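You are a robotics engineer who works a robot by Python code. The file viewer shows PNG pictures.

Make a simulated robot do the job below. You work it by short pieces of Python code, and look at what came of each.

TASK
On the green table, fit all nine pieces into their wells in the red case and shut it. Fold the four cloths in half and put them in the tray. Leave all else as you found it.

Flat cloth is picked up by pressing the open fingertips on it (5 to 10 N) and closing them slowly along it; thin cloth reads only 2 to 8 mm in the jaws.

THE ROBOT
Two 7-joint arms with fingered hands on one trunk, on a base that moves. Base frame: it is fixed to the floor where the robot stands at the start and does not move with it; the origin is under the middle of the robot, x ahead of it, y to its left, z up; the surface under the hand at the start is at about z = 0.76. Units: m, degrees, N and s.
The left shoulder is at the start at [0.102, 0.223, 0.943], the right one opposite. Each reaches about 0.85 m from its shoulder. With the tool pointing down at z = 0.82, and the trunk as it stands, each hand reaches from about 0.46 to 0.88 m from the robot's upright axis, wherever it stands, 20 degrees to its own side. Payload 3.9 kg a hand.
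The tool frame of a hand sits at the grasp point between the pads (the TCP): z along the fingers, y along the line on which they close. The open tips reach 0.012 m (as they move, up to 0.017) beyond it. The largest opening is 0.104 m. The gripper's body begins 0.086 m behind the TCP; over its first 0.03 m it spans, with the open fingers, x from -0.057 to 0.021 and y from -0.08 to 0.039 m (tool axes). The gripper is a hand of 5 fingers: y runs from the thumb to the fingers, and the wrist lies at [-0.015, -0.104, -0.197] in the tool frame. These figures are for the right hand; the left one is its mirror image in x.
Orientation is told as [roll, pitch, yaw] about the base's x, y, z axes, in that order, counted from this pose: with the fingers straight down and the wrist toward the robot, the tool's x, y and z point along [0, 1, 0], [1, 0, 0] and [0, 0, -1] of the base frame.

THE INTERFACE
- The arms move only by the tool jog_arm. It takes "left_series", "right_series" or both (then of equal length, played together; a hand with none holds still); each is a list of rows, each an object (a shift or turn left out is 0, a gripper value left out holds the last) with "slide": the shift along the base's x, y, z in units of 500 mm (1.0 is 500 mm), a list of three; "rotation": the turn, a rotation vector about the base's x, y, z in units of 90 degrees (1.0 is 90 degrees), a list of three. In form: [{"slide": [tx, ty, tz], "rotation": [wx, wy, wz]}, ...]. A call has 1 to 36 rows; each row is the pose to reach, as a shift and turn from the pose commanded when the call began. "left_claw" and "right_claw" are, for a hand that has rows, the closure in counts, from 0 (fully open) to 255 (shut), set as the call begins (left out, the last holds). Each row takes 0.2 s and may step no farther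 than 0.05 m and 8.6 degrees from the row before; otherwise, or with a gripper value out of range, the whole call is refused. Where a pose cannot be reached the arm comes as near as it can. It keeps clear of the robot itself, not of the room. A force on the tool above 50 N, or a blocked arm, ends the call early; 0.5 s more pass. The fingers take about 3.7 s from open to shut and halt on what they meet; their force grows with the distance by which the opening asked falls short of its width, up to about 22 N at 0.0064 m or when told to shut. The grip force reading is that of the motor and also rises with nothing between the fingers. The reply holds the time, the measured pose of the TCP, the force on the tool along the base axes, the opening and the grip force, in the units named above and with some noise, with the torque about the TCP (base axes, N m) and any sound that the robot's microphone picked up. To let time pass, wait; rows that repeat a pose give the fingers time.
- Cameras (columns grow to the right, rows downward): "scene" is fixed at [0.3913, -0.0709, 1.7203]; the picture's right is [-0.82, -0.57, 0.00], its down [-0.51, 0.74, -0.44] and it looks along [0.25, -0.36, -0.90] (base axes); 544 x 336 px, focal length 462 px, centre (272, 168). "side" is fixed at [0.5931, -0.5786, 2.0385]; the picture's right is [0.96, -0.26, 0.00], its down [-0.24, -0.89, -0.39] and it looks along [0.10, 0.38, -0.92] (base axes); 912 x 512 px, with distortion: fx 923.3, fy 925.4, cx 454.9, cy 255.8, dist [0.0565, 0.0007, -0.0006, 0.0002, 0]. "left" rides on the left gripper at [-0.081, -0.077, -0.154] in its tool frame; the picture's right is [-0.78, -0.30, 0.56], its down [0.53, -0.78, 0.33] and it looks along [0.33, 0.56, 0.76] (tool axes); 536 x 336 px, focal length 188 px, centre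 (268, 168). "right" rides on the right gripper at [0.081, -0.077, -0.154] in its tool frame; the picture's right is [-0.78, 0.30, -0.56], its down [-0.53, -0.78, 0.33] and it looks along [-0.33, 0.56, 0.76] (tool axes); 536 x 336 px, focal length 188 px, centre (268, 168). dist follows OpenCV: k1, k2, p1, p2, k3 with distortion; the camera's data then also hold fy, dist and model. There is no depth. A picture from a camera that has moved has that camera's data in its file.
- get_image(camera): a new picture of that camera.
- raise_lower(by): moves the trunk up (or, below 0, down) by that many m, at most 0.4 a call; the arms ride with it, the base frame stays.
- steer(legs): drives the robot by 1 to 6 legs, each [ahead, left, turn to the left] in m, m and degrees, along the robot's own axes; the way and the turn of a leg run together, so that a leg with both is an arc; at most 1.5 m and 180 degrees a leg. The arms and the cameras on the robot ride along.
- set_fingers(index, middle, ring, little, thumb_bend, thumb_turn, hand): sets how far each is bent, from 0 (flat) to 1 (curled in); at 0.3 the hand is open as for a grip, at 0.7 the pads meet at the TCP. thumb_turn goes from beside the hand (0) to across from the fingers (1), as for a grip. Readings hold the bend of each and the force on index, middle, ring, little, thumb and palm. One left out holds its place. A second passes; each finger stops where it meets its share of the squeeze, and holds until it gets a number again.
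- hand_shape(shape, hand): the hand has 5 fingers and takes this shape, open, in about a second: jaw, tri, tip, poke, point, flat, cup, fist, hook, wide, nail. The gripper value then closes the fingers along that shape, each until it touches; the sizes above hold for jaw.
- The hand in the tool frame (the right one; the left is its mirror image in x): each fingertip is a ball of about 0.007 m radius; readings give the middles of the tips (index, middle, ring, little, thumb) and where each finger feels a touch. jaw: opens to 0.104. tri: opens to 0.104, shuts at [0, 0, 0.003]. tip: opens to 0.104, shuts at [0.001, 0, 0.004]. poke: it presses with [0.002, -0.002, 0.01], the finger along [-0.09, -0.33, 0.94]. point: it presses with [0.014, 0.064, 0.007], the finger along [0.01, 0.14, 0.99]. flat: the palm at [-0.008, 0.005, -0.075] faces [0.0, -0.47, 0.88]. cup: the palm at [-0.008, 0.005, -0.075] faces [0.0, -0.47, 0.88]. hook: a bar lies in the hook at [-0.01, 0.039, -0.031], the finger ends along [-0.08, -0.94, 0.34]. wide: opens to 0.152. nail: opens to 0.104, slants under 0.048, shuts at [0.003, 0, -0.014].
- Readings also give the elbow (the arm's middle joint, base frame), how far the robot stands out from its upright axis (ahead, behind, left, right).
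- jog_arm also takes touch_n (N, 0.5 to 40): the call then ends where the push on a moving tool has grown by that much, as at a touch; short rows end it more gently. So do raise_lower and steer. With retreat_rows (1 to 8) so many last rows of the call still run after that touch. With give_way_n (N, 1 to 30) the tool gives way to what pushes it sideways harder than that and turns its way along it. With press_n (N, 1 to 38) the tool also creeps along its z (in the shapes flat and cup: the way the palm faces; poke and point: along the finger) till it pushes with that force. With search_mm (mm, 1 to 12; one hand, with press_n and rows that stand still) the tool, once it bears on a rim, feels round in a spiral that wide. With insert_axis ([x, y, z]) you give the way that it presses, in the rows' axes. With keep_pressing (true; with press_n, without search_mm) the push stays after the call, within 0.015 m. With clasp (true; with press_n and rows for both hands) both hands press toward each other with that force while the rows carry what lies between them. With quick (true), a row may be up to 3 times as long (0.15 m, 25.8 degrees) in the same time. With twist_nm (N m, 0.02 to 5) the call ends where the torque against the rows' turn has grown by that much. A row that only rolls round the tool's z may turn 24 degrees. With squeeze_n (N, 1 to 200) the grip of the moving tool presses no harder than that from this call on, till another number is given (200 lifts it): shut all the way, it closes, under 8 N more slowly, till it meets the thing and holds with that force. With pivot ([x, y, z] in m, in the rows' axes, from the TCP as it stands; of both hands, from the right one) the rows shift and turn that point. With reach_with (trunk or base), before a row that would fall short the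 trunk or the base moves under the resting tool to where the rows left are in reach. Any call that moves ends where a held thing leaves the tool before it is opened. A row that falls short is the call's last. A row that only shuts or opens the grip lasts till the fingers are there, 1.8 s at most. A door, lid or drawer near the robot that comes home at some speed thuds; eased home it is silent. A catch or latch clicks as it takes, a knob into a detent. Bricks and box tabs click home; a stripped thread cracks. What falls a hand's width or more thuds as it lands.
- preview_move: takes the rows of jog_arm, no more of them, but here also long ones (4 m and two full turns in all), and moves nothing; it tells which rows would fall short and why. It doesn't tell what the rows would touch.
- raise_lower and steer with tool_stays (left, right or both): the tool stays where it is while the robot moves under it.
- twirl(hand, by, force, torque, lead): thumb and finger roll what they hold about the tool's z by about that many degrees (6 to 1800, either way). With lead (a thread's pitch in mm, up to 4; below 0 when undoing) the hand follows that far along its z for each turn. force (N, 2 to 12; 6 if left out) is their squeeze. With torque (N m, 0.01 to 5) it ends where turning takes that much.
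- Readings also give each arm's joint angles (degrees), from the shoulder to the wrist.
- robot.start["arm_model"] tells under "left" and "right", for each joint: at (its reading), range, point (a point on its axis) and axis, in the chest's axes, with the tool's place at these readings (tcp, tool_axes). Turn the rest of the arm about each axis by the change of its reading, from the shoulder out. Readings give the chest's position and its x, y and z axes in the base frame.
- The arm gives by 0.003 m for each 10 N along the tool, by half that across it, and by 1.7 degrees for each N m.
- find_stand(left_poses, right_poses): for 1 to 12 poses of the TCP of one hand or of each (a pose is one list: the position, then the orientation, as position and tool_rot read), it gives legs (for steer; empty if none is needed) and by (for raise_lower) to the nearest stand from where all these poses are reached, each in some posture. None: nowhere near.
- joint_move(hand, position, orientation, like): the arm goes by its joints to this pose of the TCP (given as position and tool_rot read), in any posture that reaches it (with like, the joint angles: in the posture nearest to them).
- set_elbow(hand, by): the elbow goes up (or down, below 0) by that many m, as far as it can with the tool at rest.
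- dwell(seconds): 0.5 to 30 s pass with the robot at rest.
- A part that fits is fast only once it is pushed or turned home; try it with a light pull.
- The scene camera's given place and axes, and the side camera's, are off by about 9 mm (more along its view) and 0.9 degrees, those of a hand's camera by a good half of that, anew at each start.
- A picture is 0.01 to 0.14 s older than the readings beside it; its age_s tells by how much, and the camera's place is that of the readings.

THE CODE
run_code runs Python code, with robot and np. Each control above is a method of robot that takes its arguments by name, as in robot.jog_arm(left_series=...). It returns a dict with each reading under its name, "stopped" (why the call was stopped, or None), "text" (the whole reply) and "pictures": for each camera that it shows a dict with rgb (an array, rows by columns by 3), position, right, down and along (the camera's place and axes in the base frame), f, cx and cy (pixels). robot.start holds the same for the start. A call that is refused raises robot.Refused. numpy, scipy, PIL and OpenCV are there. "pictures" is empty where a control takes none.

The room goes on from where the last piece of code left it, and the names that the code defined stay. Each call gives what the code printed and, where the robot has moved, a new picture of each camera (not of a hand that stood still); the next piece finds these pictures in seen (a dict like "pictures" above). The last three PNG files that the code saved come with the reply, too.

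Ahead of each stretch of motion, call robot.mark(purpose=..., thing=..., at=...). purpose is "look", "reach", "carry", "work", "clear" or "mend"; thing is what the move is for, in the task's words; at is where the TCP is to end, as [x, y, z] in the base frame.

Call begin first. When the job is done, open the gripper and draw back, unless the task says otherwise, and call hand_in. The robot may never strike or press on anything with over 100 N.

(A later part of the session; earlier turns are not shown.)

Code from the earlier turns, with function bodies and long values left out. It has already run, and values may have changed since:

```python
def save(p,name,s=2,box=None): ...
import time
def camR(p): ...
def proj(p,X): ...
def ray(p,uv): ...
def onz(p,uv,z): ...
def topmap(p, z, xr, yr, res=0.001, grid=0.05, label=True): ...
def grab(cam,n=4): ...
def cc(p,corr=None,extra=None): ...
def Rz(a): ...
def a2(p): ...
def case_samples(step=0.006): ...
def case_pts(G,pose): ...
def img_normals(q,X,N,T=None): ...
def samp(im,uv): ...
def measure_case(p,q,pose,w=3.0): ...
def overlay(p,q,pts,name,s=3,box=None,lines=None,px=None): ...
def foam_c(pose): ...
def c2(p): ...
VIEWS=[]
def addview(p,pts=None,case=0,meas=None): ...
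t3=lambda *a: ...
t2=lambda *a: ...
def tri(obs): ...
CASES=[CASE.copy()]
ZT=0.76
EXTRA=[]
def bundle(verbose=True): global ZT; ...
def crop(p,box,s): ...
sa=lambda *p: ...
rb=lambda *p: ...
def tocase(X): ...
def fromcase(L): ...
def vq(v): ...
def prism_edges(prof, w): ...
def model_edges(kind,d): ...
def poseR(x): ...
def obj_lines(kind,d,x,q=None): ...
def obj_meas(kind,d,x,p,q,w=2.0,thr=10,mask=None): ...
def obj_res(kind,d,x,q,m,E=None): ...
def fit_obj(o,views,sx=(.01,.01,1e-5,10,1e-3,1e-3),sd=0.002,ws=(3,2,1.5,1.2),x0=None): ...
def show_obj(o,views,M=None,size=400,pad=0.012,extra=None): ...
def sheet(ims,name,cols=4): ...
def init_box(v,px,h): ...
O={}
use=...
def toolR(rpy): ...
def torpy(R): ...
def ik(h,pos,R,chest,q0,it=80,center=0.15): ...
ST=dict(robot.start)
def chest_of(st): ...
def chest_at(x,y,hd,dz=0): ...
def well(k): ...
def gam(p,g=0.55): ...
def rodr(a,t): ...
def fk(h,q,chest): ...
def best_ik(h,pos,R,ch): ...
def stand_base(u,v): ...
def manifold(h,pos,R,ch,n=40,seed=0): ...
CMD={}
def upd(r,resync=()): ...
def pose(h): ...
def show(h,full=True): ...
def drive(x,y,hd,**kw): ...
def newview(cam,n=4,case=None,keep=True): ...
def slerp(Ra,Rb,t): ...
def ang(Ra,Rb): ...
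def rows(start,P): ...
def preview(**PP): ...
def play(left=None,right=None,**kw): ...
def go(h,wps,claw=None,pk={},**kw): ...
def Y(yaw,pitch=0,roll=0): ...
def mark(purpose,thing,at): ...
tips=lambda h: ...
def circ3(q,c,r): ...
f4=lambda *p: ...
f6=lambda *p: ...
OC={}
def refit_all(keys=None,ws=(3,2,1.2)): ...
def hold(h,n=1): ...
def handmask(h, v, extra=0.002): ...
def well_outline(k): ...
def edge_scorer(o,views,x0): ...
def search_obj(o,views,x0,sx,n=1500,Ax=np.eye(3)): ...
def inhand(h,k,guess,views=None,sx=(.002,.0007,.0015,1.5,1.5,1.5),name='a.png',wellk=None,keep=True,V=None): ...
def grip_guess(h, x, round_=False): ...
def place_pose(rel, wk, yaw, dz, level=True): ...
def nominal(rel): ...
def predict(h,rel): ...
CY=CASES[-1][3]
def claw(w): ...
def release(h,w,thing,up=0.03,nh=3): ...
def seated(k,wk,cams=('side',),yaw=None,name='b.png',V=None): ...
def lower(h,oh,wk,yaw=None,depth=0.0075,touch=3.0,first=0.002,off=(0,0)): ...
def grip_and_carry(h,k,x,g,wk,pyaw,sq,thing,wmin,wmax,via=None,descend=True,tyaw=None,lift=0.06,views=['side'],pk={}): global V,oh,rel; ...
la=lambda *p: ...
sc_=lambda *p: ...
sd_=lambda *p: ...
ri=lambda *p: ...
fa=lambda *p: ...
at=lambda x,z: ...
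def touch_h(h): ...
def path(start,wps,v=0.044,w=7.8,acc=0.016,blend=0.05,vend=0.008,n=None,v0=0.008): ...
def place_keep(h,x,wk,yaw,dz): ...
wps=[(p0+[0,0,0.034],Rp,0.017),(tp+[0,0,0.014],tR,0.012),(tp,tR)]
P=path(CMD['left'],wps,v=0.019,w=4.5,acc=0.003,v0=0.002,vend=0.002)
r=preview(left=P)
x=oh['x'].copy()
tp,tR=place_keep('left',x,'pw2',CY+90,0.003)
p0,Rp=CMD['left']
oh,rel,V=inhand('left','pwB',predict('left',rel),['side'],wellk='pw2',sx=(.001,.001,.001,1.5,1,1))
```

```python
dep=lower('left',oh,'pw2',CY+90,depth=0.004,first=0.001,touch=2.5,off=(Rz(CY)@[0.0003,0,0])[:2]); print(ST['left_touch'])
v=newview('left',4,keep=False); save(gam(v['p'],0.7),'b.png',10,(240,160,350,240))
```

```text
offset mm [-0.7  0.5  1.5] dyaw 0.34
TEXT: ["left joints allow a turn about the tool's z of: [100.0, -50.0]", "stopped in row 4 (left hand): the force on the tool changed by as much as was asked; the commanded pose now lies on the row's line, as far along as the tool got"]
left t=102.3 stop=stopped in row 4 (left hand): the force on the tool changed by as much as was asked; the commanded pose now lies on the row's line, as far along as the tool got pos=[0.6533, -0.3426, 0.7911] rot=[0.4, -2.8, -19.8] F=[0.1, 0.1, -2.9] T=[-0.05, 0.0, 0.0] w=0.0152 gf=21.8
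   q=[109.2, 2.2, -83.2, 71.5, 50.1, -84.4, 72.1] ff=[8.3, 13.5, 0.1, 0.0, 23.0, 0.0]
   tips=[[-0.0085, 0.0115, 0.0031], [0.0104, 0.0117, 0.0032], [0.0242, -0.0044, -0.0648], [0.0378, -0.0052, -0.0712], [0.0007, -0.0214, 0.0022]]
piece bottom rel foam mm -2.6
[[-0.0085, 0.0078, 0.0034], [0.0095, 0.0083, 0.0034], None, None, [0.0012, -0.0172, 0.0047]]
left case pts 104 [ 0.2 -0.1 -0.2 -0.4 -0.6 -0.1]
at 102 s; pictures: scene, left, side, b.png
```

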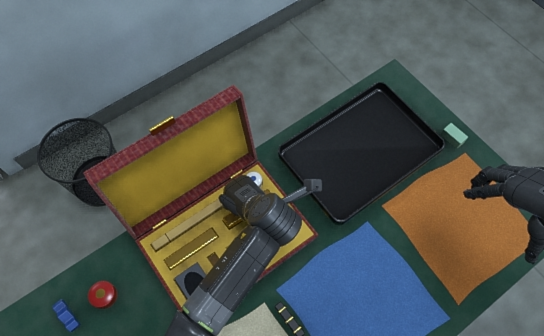

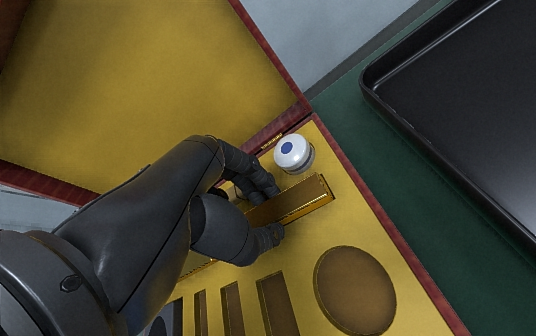

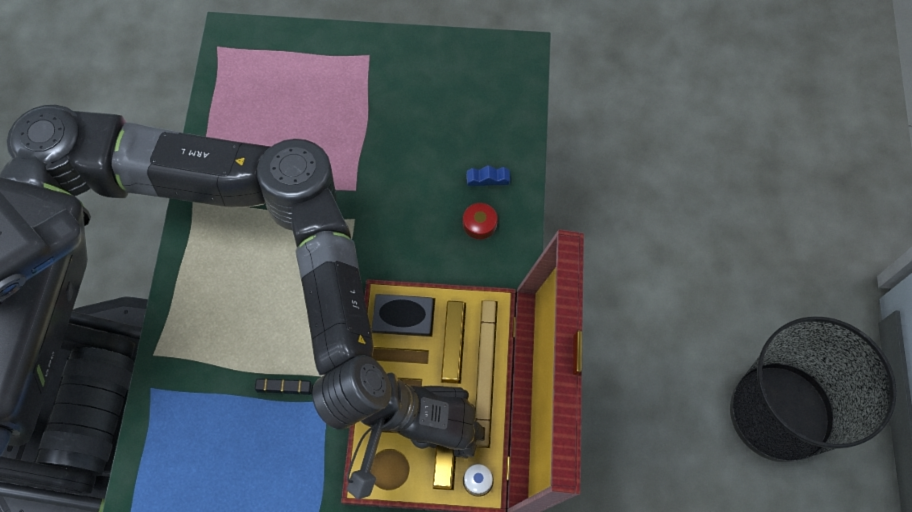

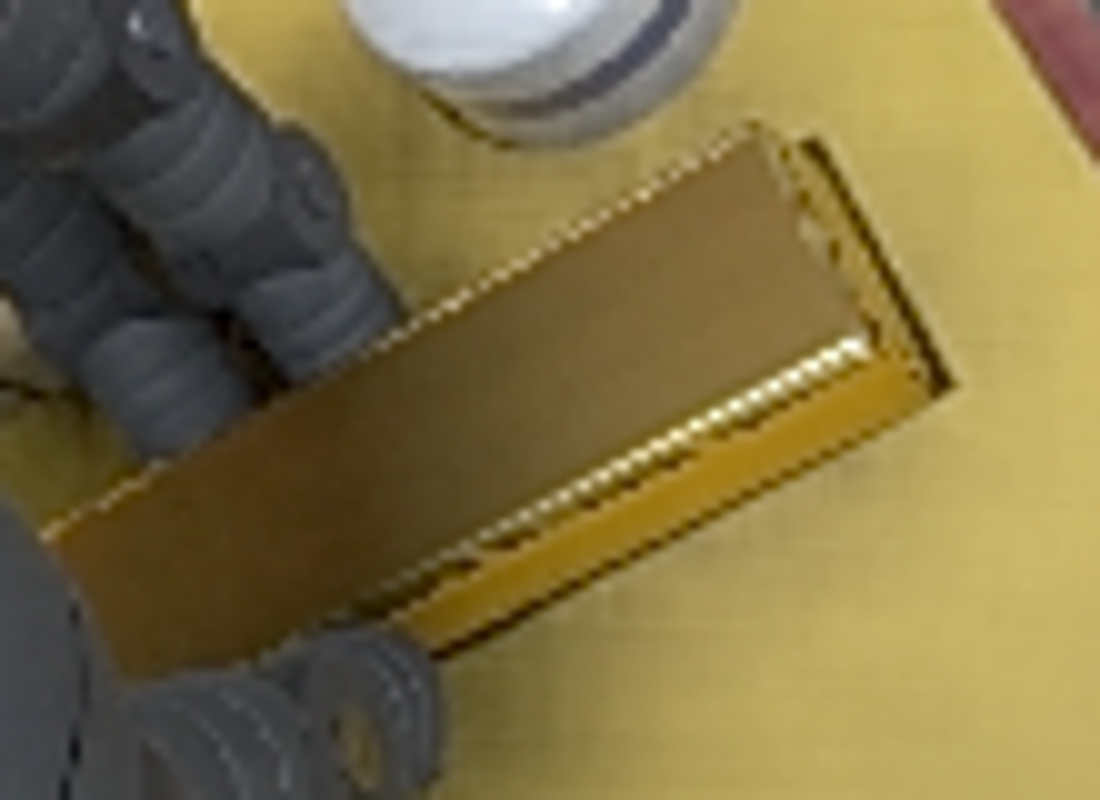

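```python
release('left',0.035,'brass bar piece',up=0.032,nh=4)
o=O['paste']; g=np.r_[o['x'][:2],ZT+0.0175]; Rg=Y(CY-12,pitch=-1)
p0,Rp=CMD['left']
wps=[(fromcase([0.015,-0.02,0.062]),Rp,0.03),(fromcase([0.025,0.23,0.062]),Rg,0.04),(g+[0,0,0.033],Rg)]
r=preview(left=path(CMD['left'],wps))
mark('reach','red round piece',g)
if 'every row' in r['text']:
    go('left',wps,claw=claw(0.070)); show('left')
    oh,rel,V=inhand('left','paste',o['x'],['side'],sx=(.002,.002,.0003,.01,.1,.1))
    sheet(seated('pwB','pw2',('side','scene'),CY+90,None)+seated('pwA','pw1',('side','scene'),CY+90,None),'b.png',2)
```

```text
TEXT: ["left joints allow a turn about the tool's z of: [100.0, -50.0]"]
every row is in reach
left fingertips at the last pose, as now bent (base frame): [[0.804, -0.047, 0.809], [0.813, -0.031, 0.809], [0.793, 0.0, 0.867], [0.797, 0.01, 0.874], [0.766, -0.014, 0.809]]
TEXT: ["left joints allow a turn about the tool's z of: [100.0, -140.0]"]
left t=108.2 stop=None pos=[0.7871, -0.0271, 0.8127] rot=[-0.1, -1.1, -31.1] F=[0.4, 0.3, -0.2] T=[-0.06, 0.04, -0.04] w=0.0696 gf=0.0
   q=[105.1, 52.1, -73.3, 90.1, 68.9, -70.4, 30.5] ff=[0.0, 0.1, 0.0, 0.0, 0.1, 0.1]
   tips=[[-0.0091, 0.0426, 0.0043], [0.0085, 0.042, 0.0041], [0.0243, -0.0076, -0.0548], [0.0364, -0.0083, -0.0621], [-0.0001, -0.0429, 0.0033]]
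left case pts 96 [ 0.3 -0.3  0.3 -0.7  0.5 -0.3]
guess [ 0.7875 -0.0266  0.7621 -0.0057  0.     -0.    ] 
x     [ 0.7874 -0.0261  0.7623 -0.006   0.1777 -0.0018] rel [ 0.0011 -0.0013  0.0504] n [37, 38] rms [0.16, 0.15]
pwB rel well mm [ 0.5  0.9 -8.8] angles [-0.2 -0.2 -0. ]
pwA rel well mm [-1.3 -0.2 -5.6] angles [-0.2 -1.5  0.1]
at 108 s; pictures: scene, left, side, a.png, b.png
```

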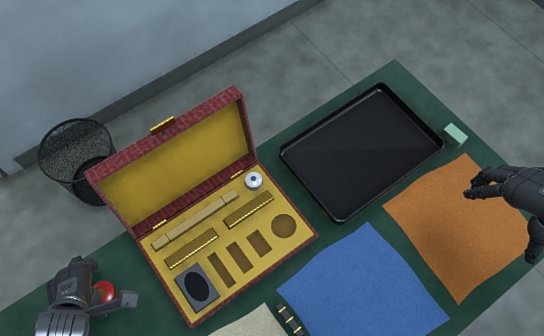

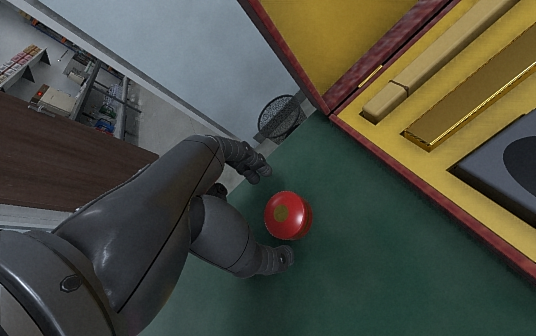

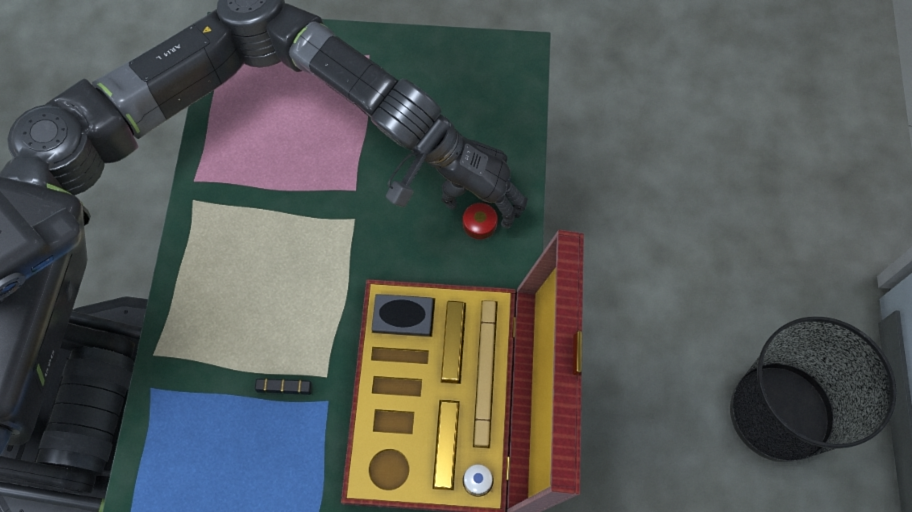

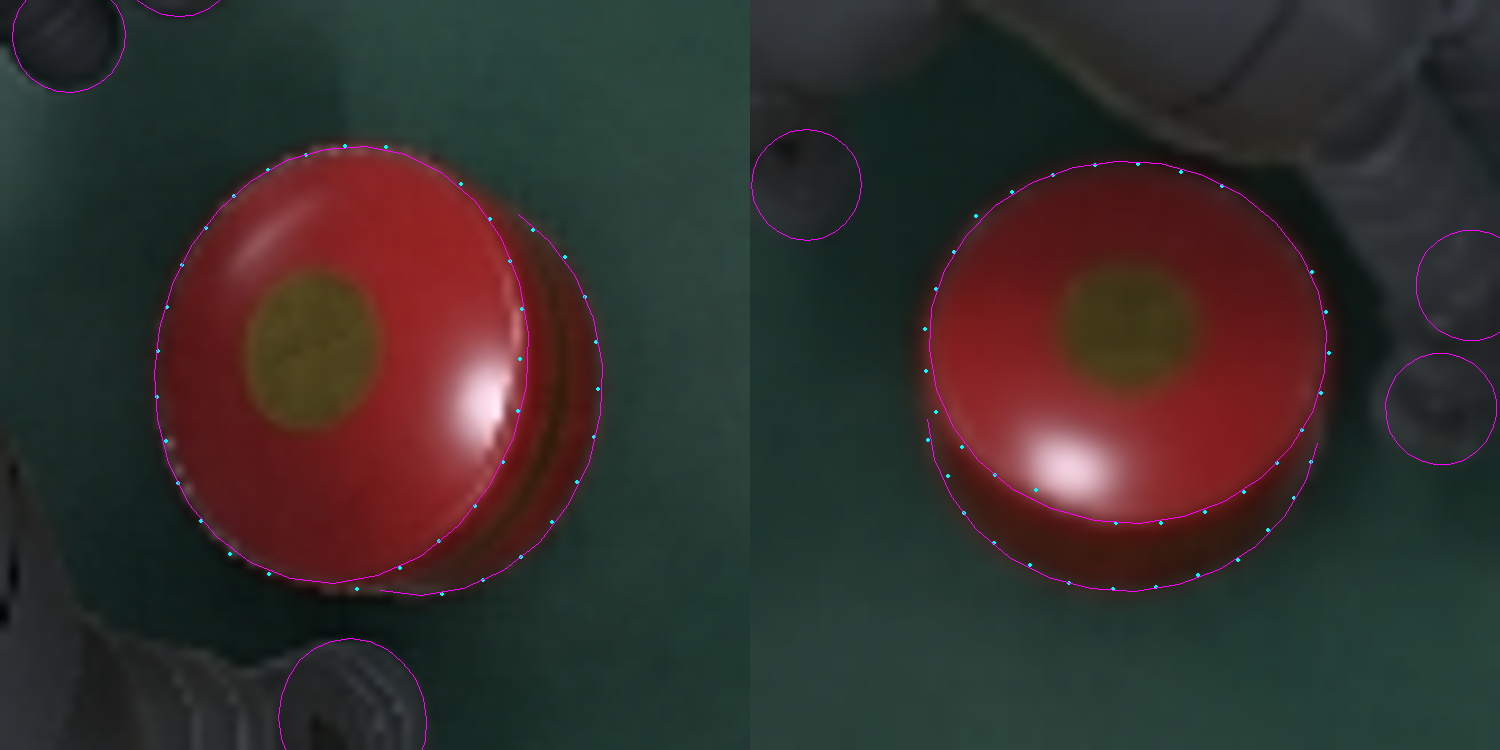

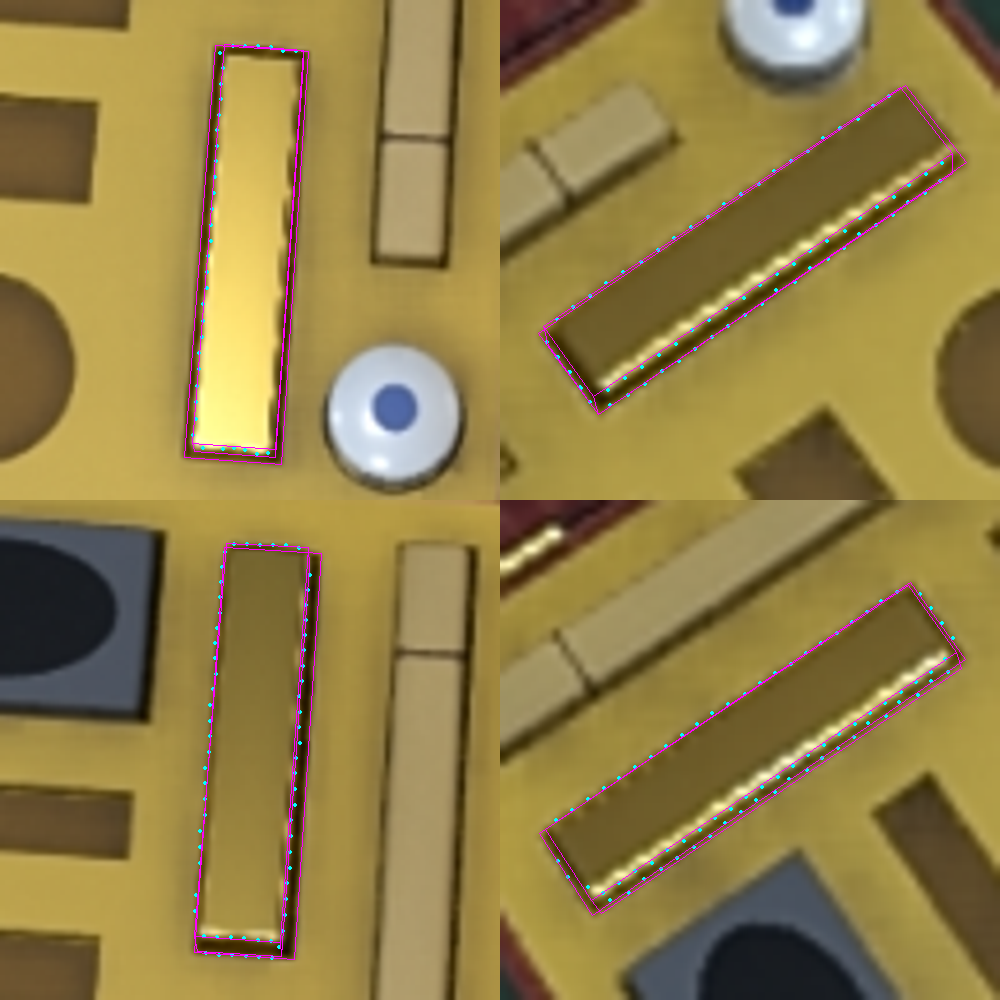

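```python
g=np.r_[oh['x'][:2],ZT+0.0172]
go('left',[(g,CMD['left'][1])],pk=dict(v=0.02)); 
play(left=hold('left',1),left_claw=255,squeeze_n=11); show('left'); print(touch_h('left'))
x=oh['x'].copy(); x[2]=ZT; x[4:]=0
oh,rel,V=inhand('left','paste',x,['side'],sx=(.0012,.0012,.0005,.01,.3,.3),name='b.png')
tp,tR=place_keep('left',oh['x'],'paste',oh['x'][3],0.010)
p0,Rp=CMD['left']
wps=[(p0+[-0.004,0,0.05],Rp,0.03),(tp+[0,0,0.026],tR,0.022),(tp,tR)]
P=path(CMD['left'],wps,v=0.036,acc=0.008,v0=0.004); r=preview(left=P)
print(np.round([tocase(p+R@rel[0]) for p,R in P],3))
if 'every row' in r['text'] and abs(ST['left_grip_width']-0.046)<0.006:
    mark('carry','red round piece',tp-[0,0,0.016])
    play(left=P); show('left')
    oh,rel,V=inhand('left','paste',predict('left',rel),['side'],wellk='paste',sx=(.001,.001,.001,.01,1.5,1.5))
```

```text
TEXT: ["left joints allow a turn about the tool's z of: [100.0, -140.0]"]
TEXT: ["left joints allow a turn about the tool's z of: [100.0, -140.0]"]
left t=111.1 stop=None pos=[0.7873, -0.0265, 0.7793] rot=[-0.1, -1.1, -31.1] F=[0.2, 0.1, 0.0] T=[-0.03, 0.0, -0.01] w=0.0440 gf=11.3
   q=[101.3, 52.8, -73.9, 91.0, 66.4, -66.9, 31.6] ff=[5.4, 5.7, 0.1, 0.0, 10.6, 0.0]
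   tips=[[-0.0087, 0.0295, 0.0042], [0.0093, 0.0286, 0.0039], [0.0244, -0.0071, -0.0604], [0.0357, -0.0068, -0.0663], [-0.0001, -0.0311, 0.0028]]
[np.float64(13.2), np.float64(13.7), None, None, np.float64(13.4)]
left case pts 80 [ 0.2 -0.3  0.1 -0.8  0.5  0.2]
guess [ 0.7874 -0.0261  0.7622 -0.006   0.      0.    ] 
x     [ 0.7868 -0.0263  0.7622 -0.0062  0.142  -0.1885] rel [-0.     -0.0009  0.0171] n [20, 19] rms [0.17, 0.09]
every row is in reach
left fingertips at the last pose, as now bent (base frame): [[0.586, -0.374, 0.804], [0.595, -0.359, 0.804], [0.572, -0.325, 0.868], [0.577, -0.316, 0.873], [0.539, -0.335, 0.804]]
[[ 0.05   0.268 -0.011]
 [ 0.049  0.268  0.004]
 [ 0.046  0.261  0.024]
 [ 0.039  0.235  0.032]
 [ 0.03   0.202  0.033]
 [ 0.022  0.168  0.033]
 [ 0.013  0.135  0.033]
 [ 0.005  0.102  0.034]
 [-0.004  0.068  0.034]
 [-0.012  0.035  0.034]
 [-0.021  0.001  0.035]
 [-0.029 -0.032  0.035]
 [-0.037 -0.062  0.035]
 [-0.043 -0.086  0.036]
 [-0.048 -0.106  0.033]
 [-0.05  -0.112  0.02 ]
 [-0.05  -0.112  0.01 ]]
TEXT: ["left joints allow a turn about the tool's z of: [120.0, -60.0]"]
left t=115.5 stop=None pos=[0.5661, -0.3512, 0.8071] rot=[-0.2, -1.4, -31.1] F=[0.3, 0.2, -0.7] T=[-0.03, 0.03, -0.03] w=0.0440 gf=11.0
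   q=[109.6, 2.4, -80.9, 84.9, 53.2, -87.8, 72.5] ff=[5.2, 5.6, 0.0, 0.1, 10.7, 0.0]
   tips=[[-0.0087, 0.0295, 0.0042], [0.0093, 0.0286, 0.0039], [0.0252, -0.005, -0.0658], [0.0368, -0.0046, -0.0701], [-0.0001, -0.0311, 0.0028]]
left case pts 113 [ 0.3 -0.5 -0.1 -1.4 -1.7 -0.8]
guess [ 0.5656 -0.351   0.79   -0.0071 -0.0985 -0.3938] 
x     [ 0.5656 -0.3509  0.79   -0.006  -0.4897  0.2054] rel [ 0.0001 -0.001   0.0171] n [21, 13] rms [0.14, 0.36]
at 116 s; pictures: scene, left, side, b.png, a.png
```

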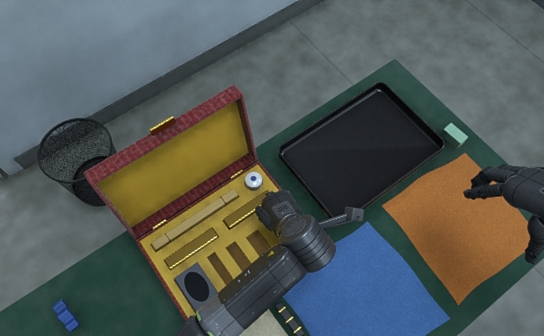

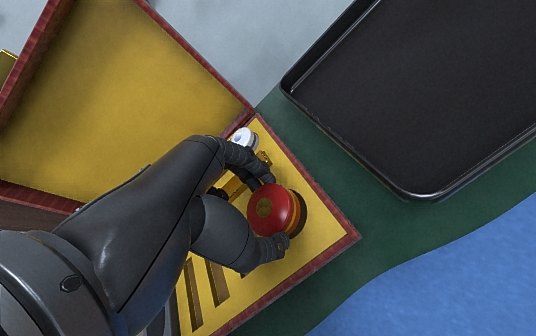

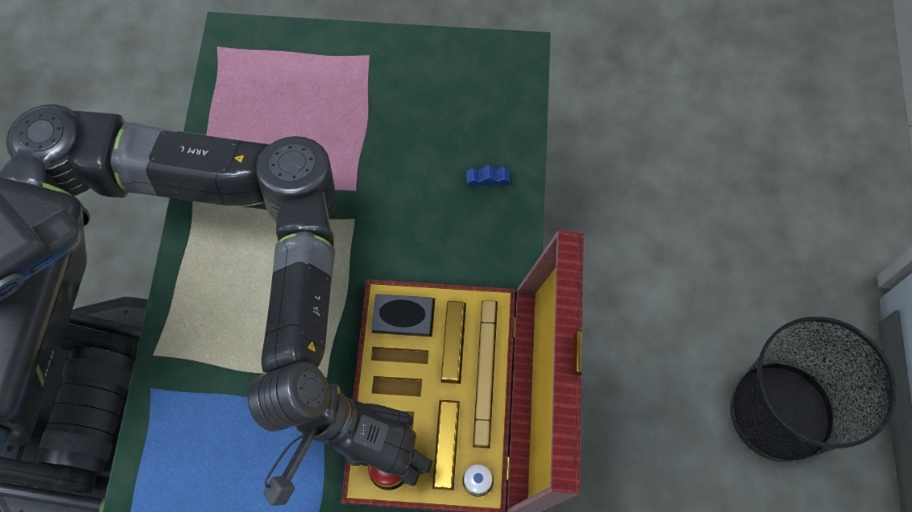

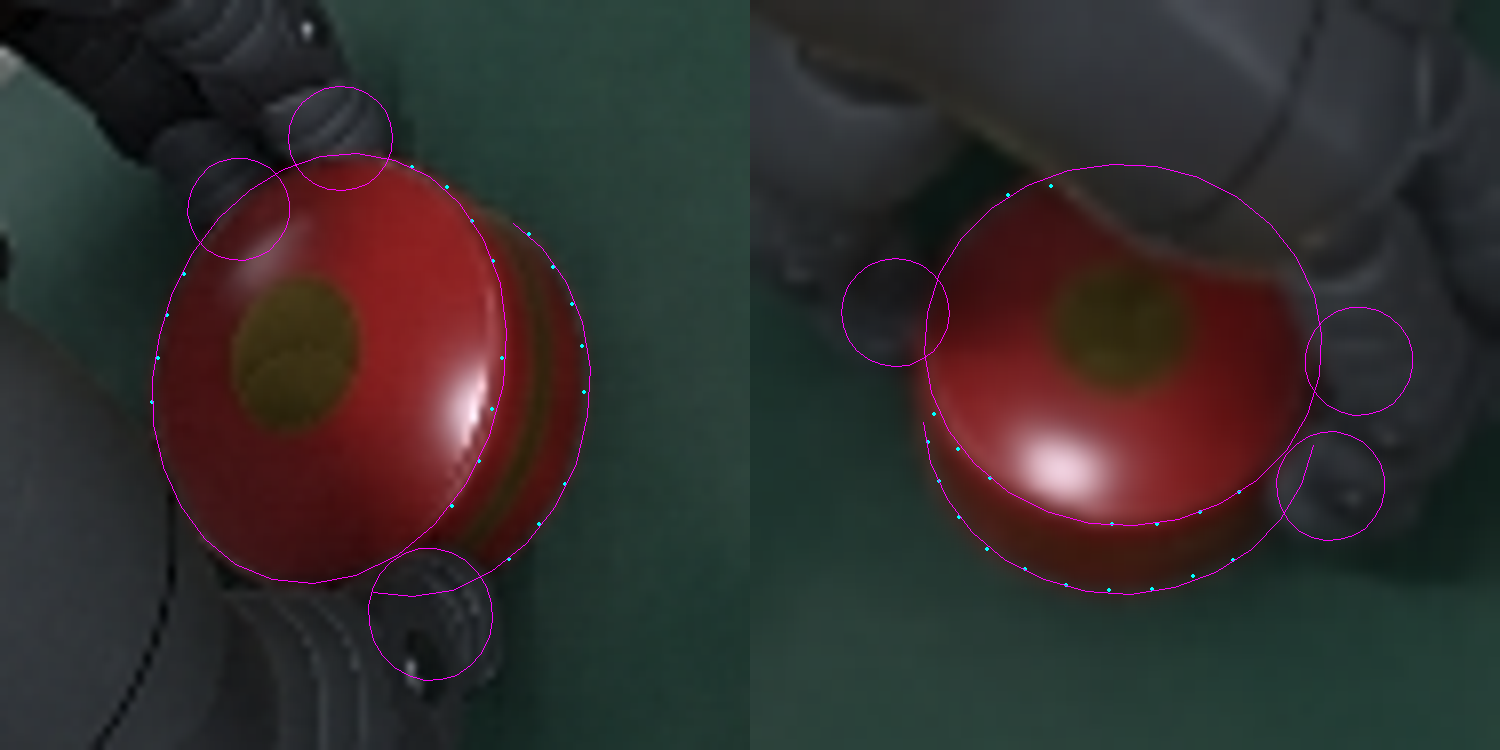

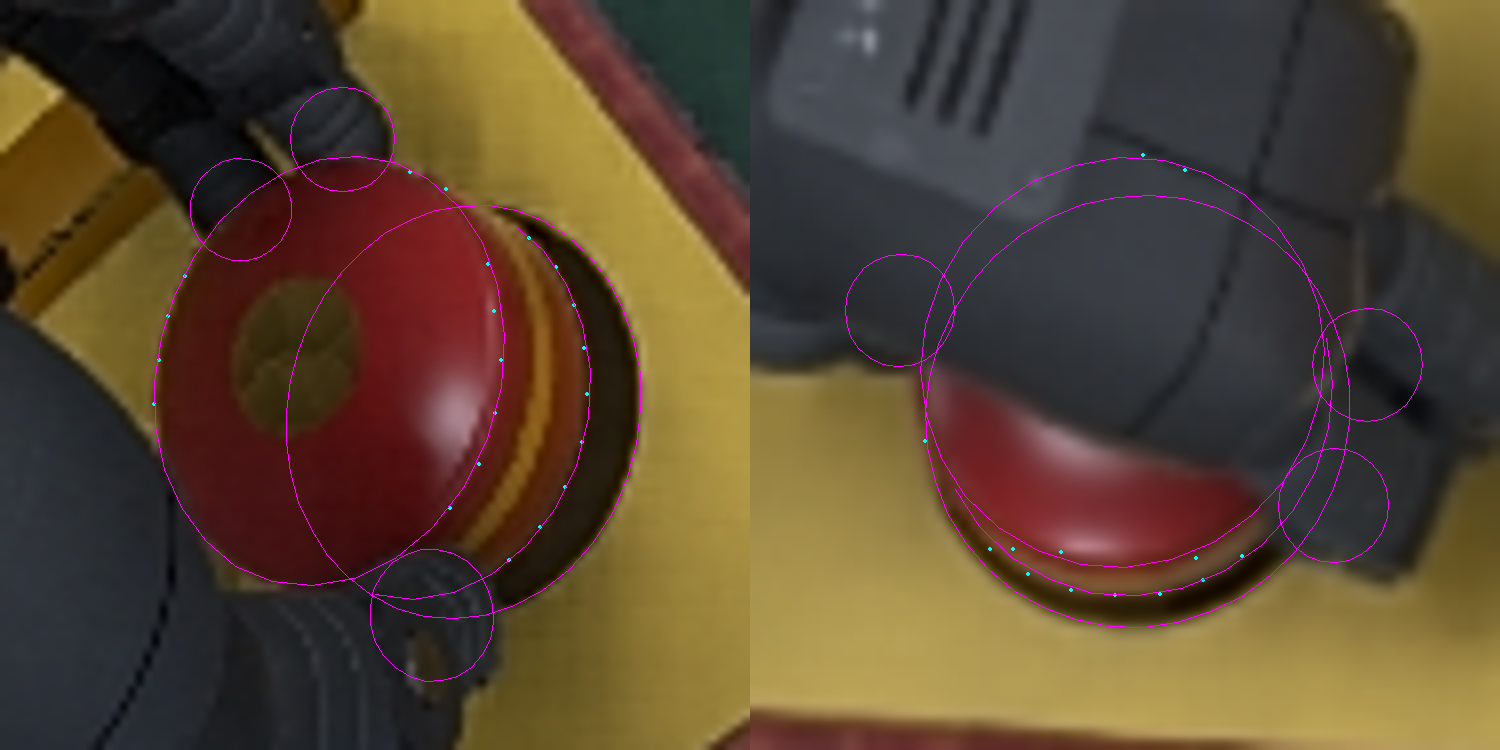

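```python
dep=lower('left',oh,'paste',None,depth=0.0062)
if dep<-0.0045:
    release('left',0.057,'red round piece',up=0.036)
    o=O['ink']; g=np.r_[o['x'][:2],ZT+0.0143]; Rg=Y(o['x'][3]-90,pitch=-1.5)
    p0,Rp=CMD['left']
    wps=[(g+[0,0,0.058],Rg,0.025),(g+[0,0,0.026],Rg)]
    r=preview(left=path(CMD['left'],wps))
    mark('reach','black stick piece',g)
    if 'every row' in r['text']:
        go('left',wps,claw=claw(0.030)); show('left')
        oh,rel,V=inhand('left','ink',o['x'],['side'],sx=(.002,.002,.0003,.7,.1,.1))
        seated('paste','paste',('side','scene'));
```

```text
offset mm [0.1 0.5 9.5] dyaw 0
TEXT: ["left joints allow a turn about the tool's z of: [120.0, -70.0]"]
left t=117.3 stop=None pos=[0.5658, -0.3522, 0.7914] rot=[-0.2, -1.3, -31.1] F=[0.3, 0.0, -0.7] T=[-0.01, 0.03, -0.02] w=0.0440 gf=10.5
   q=[108.1, 2.4, -81.8, 85.1, 51.8, -86.9, 73.2] ff=[5.2, 5.5, 0.0, 0.0, 10.6, 0.0]
   tips=[[-0.0087, 0.0295, 0.0042], [0.0093, 0.0286, 0.0039], [0.0252, -0.005, -0.0658], [0.0368, -0.0046, -0.0701], [-0.0001, -0.0311, 0.0028]]
piece bottom rel foam mm -6.2
TEXT: ["left joints allow a turn about the tool's z of: [120.0, -60.0]"]
every row is in reach
left fingertips at the last pose, as now bent (base frame): [[0.429, -0.229, 0.799], [0.447, -0.234, 0.799], [0.476, -0.197, 0.858], [0.487, -0.199, 0.864], [0.461, -0.163, 0.798]]
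TEXT: ["left joints allow a turn about the tool's z of: [180.0, -190.0]"]
left t=122.9 stop=None pos=[0.4497, -0.1974, 0.8028] rot=[-0.4, -1.7, -108.5] F=[0.2, 0.4, 0.1] T=[-0.04, 0.02, 0.0] w=0.0296 gf=0.1
   q=[98.9, 32.5, -68.5, 118.4, 91.1, -69.4, -0.8] ff=[0.1, 0.0, 0.0, 0.0, 0.1, 0.0]
   tips=[[-0.0095, 0.022, 0.0044], [0.0088, 0.0219, 0.0045], [0.0252, -0.0063, -0.0554], [0.0365, -0.0092, -0.0618], [-0.0001, -0.0226, 0.0029]]
left case pts 52 [ 0.5 -2.1 -0.6 -0.3 -0.2  0.1]
guess [  0.4495  -0.1979   0.7621 -18.4999  -0.      -0.    ] 
x     [  0.4487  -0.1984   0.7621 -17.7114   0.4394   0.4181] rel [-0.0004  0.0001  0.0407] n [50, 6] rms [0.18, 0.14]
paste rel well mm [-0.3 -0.8 -8. ] angles [ 0.  -0.2 -0.3]
at 123 s; pictures: scene, left, side, a.png, b.png
```

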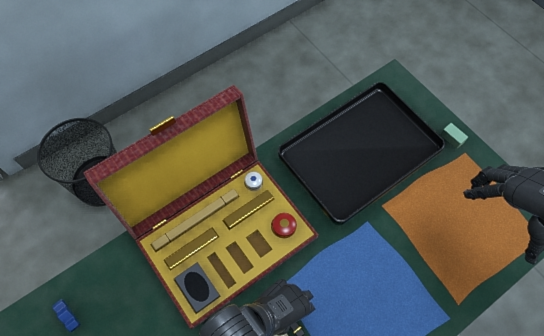

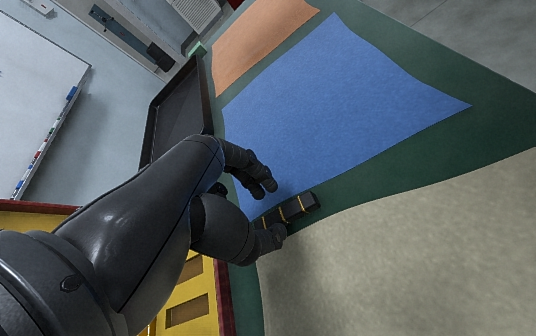

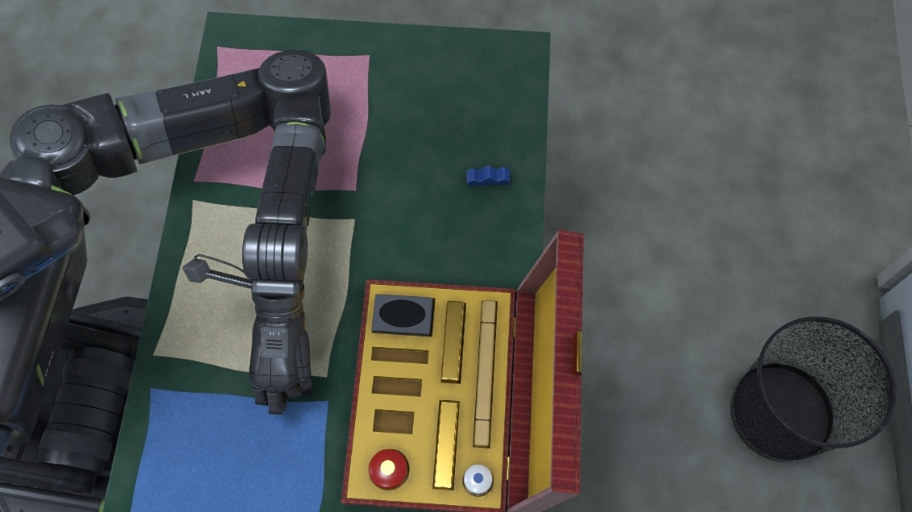

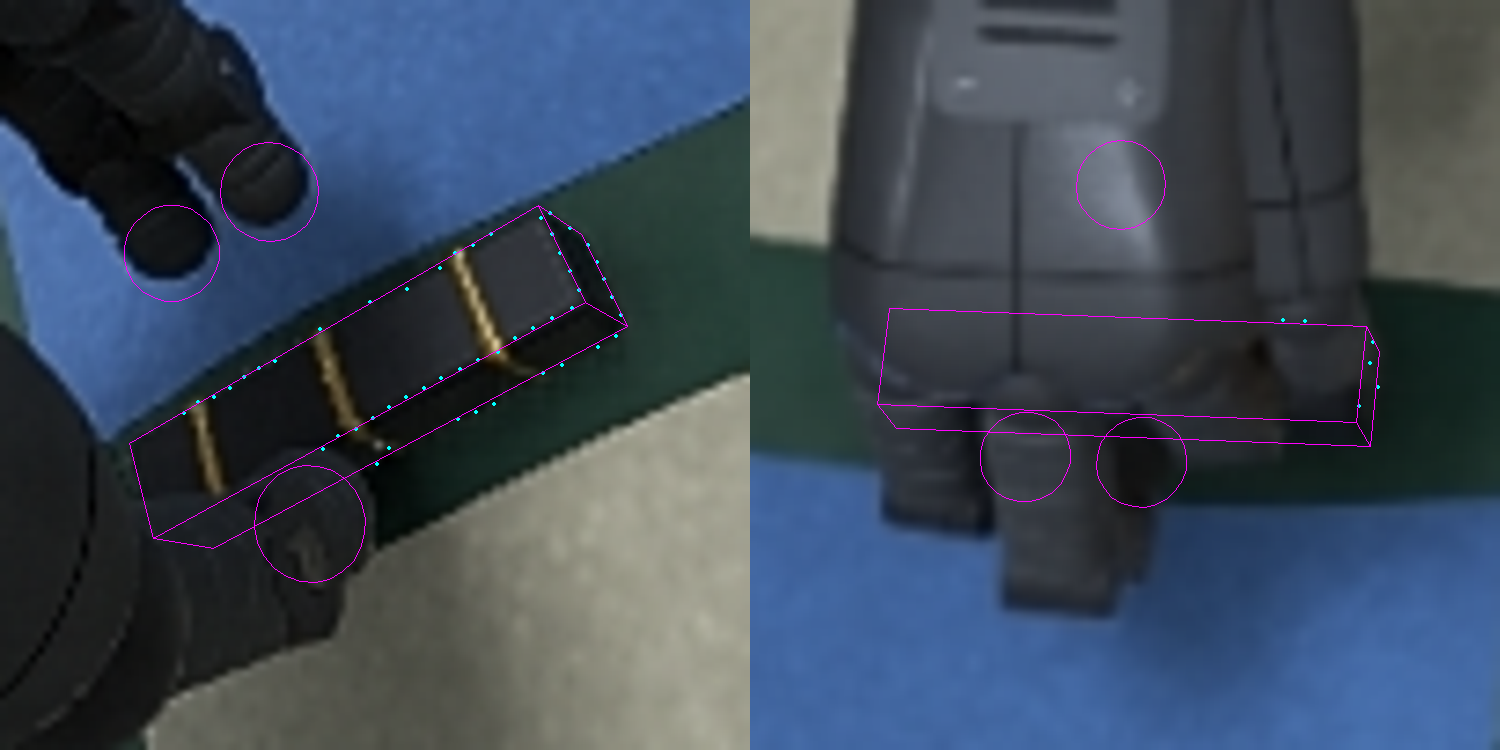

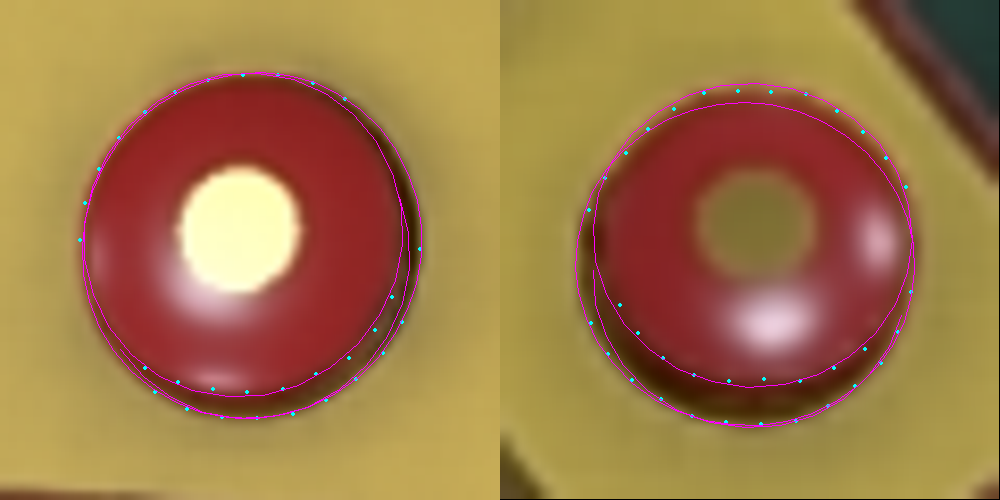

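```python
print(len(VIEWS)); t0=time.time()
keepV=VIEWS[:7]+[v for v in VIEWS[7:] if v['ms'] is not None and len(v['ms'][0])>70][::2]+[VIEWS[-1]]
VIEWS[:]=[v for i,v in enumerate(keepV) if not any(v is u for u in keepV[:i])]
EXTRA[:]=[lambda C,zt,cs,pt:[(cs[0][2]-0.7800)/0.0007]]
bundle(12); CY=CASES[-1][3]; print(time.time()-t0)
refit=lambda k: fit_obj(O[k],use[k],sd=1e-4,ws=(2,1.2))[0]
for k in ('ink','rest','seal'):
    O[k]['x'][:3]=fromcase(OC[k]); O[k]['x'][2]=ZT; O[k]=refit(k); print(k,O[k]['x'])
oh,rel,V=inhand('left','ink',O['ink']['x'],V=V[:1],sx=(.0015,.0015,.0003,.7,.1,.1))
```

```text
29
('right', {'edge': 0.1, 'bFR': [0.0, -0.0], 'uFL': [0.0, 0.2], 'uNR': [-0.2, -0.3], 'oFR': [-0.1, 0.1]}, array([ 0. , -0. ,  0.1,  0.2,  0.4,  0.2]))
('left', {'pFR': [0.3, 0.0], 'bFL': [-0.3, -0.0], 'paste': [0.3, -0.0], 'pFL': [-0.2, -0.0], 'st1': [0.1, -0.0], 'st2': [0.2, -0.1], 'st3': [-0.1, 0.0]}, array([ 0.1, -0.1,  0.1,  0.2,  0.1,  0.2]))
('left', {'edge': 0.11}, array([ 0. ,  0.1,  0. ,  0.5, -0.2, -0.1]))
('left', {'edge': 0.14}, array([ 0.1,  0.2, -0.1, -0.3, -0.3, -0.1]))
('left', {'edge': 0.1}, array([ 0.7, -0.3,  0.1,  0.3,  0.3,  0.3]))
('left', {'edge': 0.11}, array([ 0. ,  0.2,  0.1,  0. ,  0. , -0.2]))
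('left', {'edge': 0.12}, array([-0.1,  0.1, -0.1, -0.2,  0.3,  0.7]))
('left', {'edge': 0.16}, array([ 0. , -0.1, -0.1, -0.3, -0.1, -0. ]))
('left', {'edge': 0.14}, array([-0. , -0.1, -0.2, -0.6,  0.3,  0.4]))
('left', {'edge': 0.13}, array([-0. ,  0. , -0. ,  0.2, -0.1, -0.2]))
('left', {'edge': 0.12}, array([ 0. ,  0.1,  0.4, -0.3, -0.1, -0.2]))
('left', {'edge': 0.13}, array([-0.1, -0.3, -0.1,  0.1, -0.3,  0.2]))
side [  5.9   1.7 -11.   -7.6  -1.1   3.7] [2.7 1.9 1.3 1.4 2.  1.2] -0.12
scene [-12.4  -8.8   1.8   1.5   4.1   6.6] [1.9 2.4 1.  2.3 1.9 1. ] -0.15
left [-1.7 -7.   3.3 -8.5 -5.  -9.6] [0.4 0.4 0.5 0.7 0.6 0.8] -0.1
right [-4.2 -3.3  6.   6.9  0.8  9.6] [0.9 0.7 0.8 1.2 1.2 1.1] -0.09
ZT 0.7617 0.0009 case [  0.6507  -0.2625   0.7797 -19.3112] [0.0003 0.0003 0.0006 0.0009]
4.4357078075408936
ink [  0.45054499  -0.19829496   0.76167891 -18.40129439  -0.00000598  -0.0000021 ]
rest [  0.82217352   0.04343641   0.76167989 -13.52627145   0.00000874   0.00000737]
seal [  0.35811422  -0.7651274    0.76167863 -14.96821323  -0.00000229  -0.0000064 ]
guess [  0.4505  -0.1983   0.7617 -18.4013  -0.      -0.    ] 
x     [  0.45    -0.1986   0.7618 -17.8225   0.4207   0.3778] rel [ 0.001  -0.0002  0.041 ] n [54] rms [0.17]
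at 123 s; pictures: a.png
```

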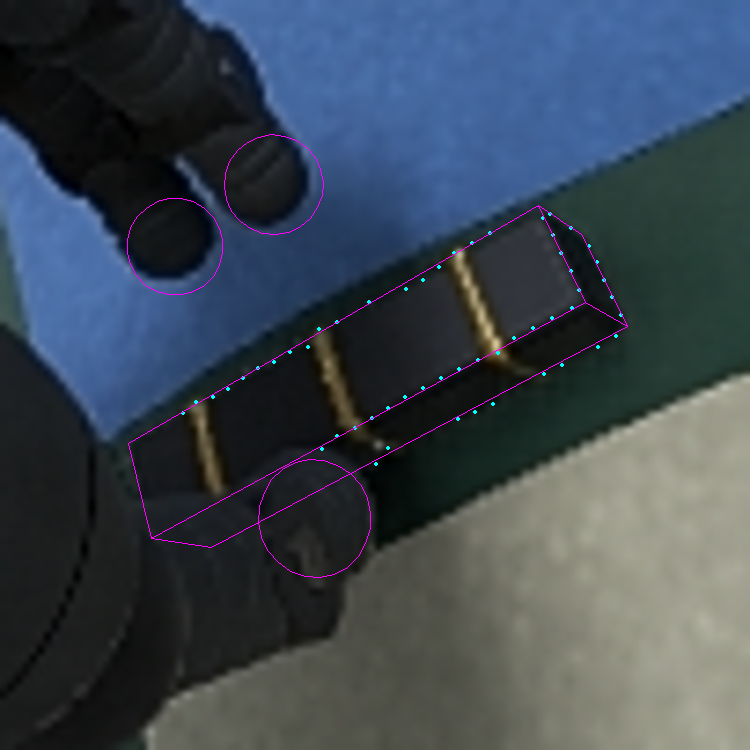

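```python
def grip(h,k,x,g,Rg,sq,views=['side'],name='b.png',sxyaw=1.5):
    global oh,rel,V
    go(h,[(g,Rg)],pk=dict(v=0.016,acc=0.008,vend=0.004))
    play(**{h:hold(h,1),h+'_claw':255},squeeze_n=sq); show(h); print('touch heights',touch_h(h))
    x=np.array(x,float); x[2]=ZT; x[4:]=0
    oh,rel,V=inhand(h,k,grip_guess(h,x),views,sx=(.0012,.001,.0004,sxyaw,.3,.3),name=name)
def carry(h,k,wk,pyaw,thing,lift=0.05,over=0.026,via=[],views=['side'],pk=dict(v=0.036,acc=0.008,v0=0.004)):
    global oh,rel,V
    tp,tR=place_keep(h,oh['x'],wk,pyaw,0.010); p0,Rp=CMD[h]
    wps=[(p0+[0,0,lift],Rp,0.025)]+[(a,slerp(Rp,tR,t),0.06) for a,t in via]+[(tp+[0,0,over],tR,0.022),(tp,tR)]
    P=path(CMD[h],wps,**pk); r=preview(**{h:P})
    if 'every row' in r['text']:
        mark('carry',thing,tp-[0,0,0.015])
        play(**{h:P}); show(h)
        oh,rel,V=inhand(h,k,predict(h,rel),views,wellk=wk,sx=(.001,.001,.001,1.5,1.5,1.5))
g=np.r_[oh['x'][:2],ZT+0.0143]
grip('left','ink',oh['x'],g,Y(-108.1,pitch=-3),7,views=[])
th=[t for t in touch_h('left') if t is not None]
if len(th)==3 and max(th)<13 and 0.009<ST['left_grip_width']<0.019: carry('left','ink','ink',CY,'black stick piece',lift=0.045,over=0.02,views=[])
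```

```text
TEXT: ["left joints allow a turn about the tool's z of: [180.0, -190.0]"]
TEXT: ["left joints allow a turn about the tool's z of: [180.0, -190.0]"]
left t=125.4 stop=None pos=[0.4493, -0.1978, 0.7762] rot=[-0.3, -3.2, -108.1] F=[0.2, 0.1, -0.2] T=[-0.03, 0.02, -0.01] w=0.0141 gf=7.2
   q=[94.9, 33.9, -69.8, 119.7, 87.3, -66.1, -1.7] ff=[3.8, 2.8, 0.1, 0.0, 6.7, 0.0]
   tips=[[-0.0081, 0.0139, 0.0038], [0.0094, 0.0131, 0.0043], [0.025, -0.0076, -0.0602], [0.0352, -0.0066, -0.0664], [0.0003, -0.0148, 0.0029]]
touch heights [np.float64(11.4), np.float64(11.9), None, None, np.float64(11.7)]
left case pts 24 [0. 0. 0. 0. 0. 0.]
guess [  0.4501  -0.1982   0.7617 -18.1      0.       0.    ] 
x     [  0.4504  -0.1987   0.7619 -17.9081   0.1713   0.3827] rel [ 0.0014 -0.0003  0.0143] n [37] rms [0.18]
every row is in reach
left fingertips at the last pose, as now bent (base frame): [[0.606, -0.209, 0.801], [0.622, -0.215, 0.801], [0.646, -0.198, 0.863], [0.656, -0.202, 0.869], [0.623, -0.186, 0.8]]
TEXT: ["left joints allow a turn about the tool's z of: [110.0, -220.0]"]
left t=127.9 stop=None pos=[0.6183, -0.1997, 0.804] rot=[-0.6, -3.3, -109.2] F=[0.4, 0.3, -0.5] T=[-0.06, 0.06, -0.02] w=0.0133 gf=7.3
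   q=[98.4, 30.8, -64.6, 84.2, 102.3, -75.9, -35.2] ff=[3.6, 3.0, 0.0, 0.1, 6.6, 0.0]
   tips=[[-0.0081, 0.0139, 0.0038], [0.0094, 0.0131, 0.0043], [0.0245, -0.0045, -0.0659], [0.0373, -0.0055, -0.0706], [0.0003, -0.0148, 0.0029]]
left case pts 119 [-0.5  0.   0.5 -0.1  0.4 -0.6]
guess [  0.6193  -0.2006   0.7896 -19.026    0.0722   0.6825] 
x     [  0.6197  -0.2008   0.7895 -18.9706   0.2584   0.8781] rel [ 0.0019 -0.0002  0.0145] n [36] rms [0.14]
at 128 s; pictures: scene, left, side, b.png, a.png
```

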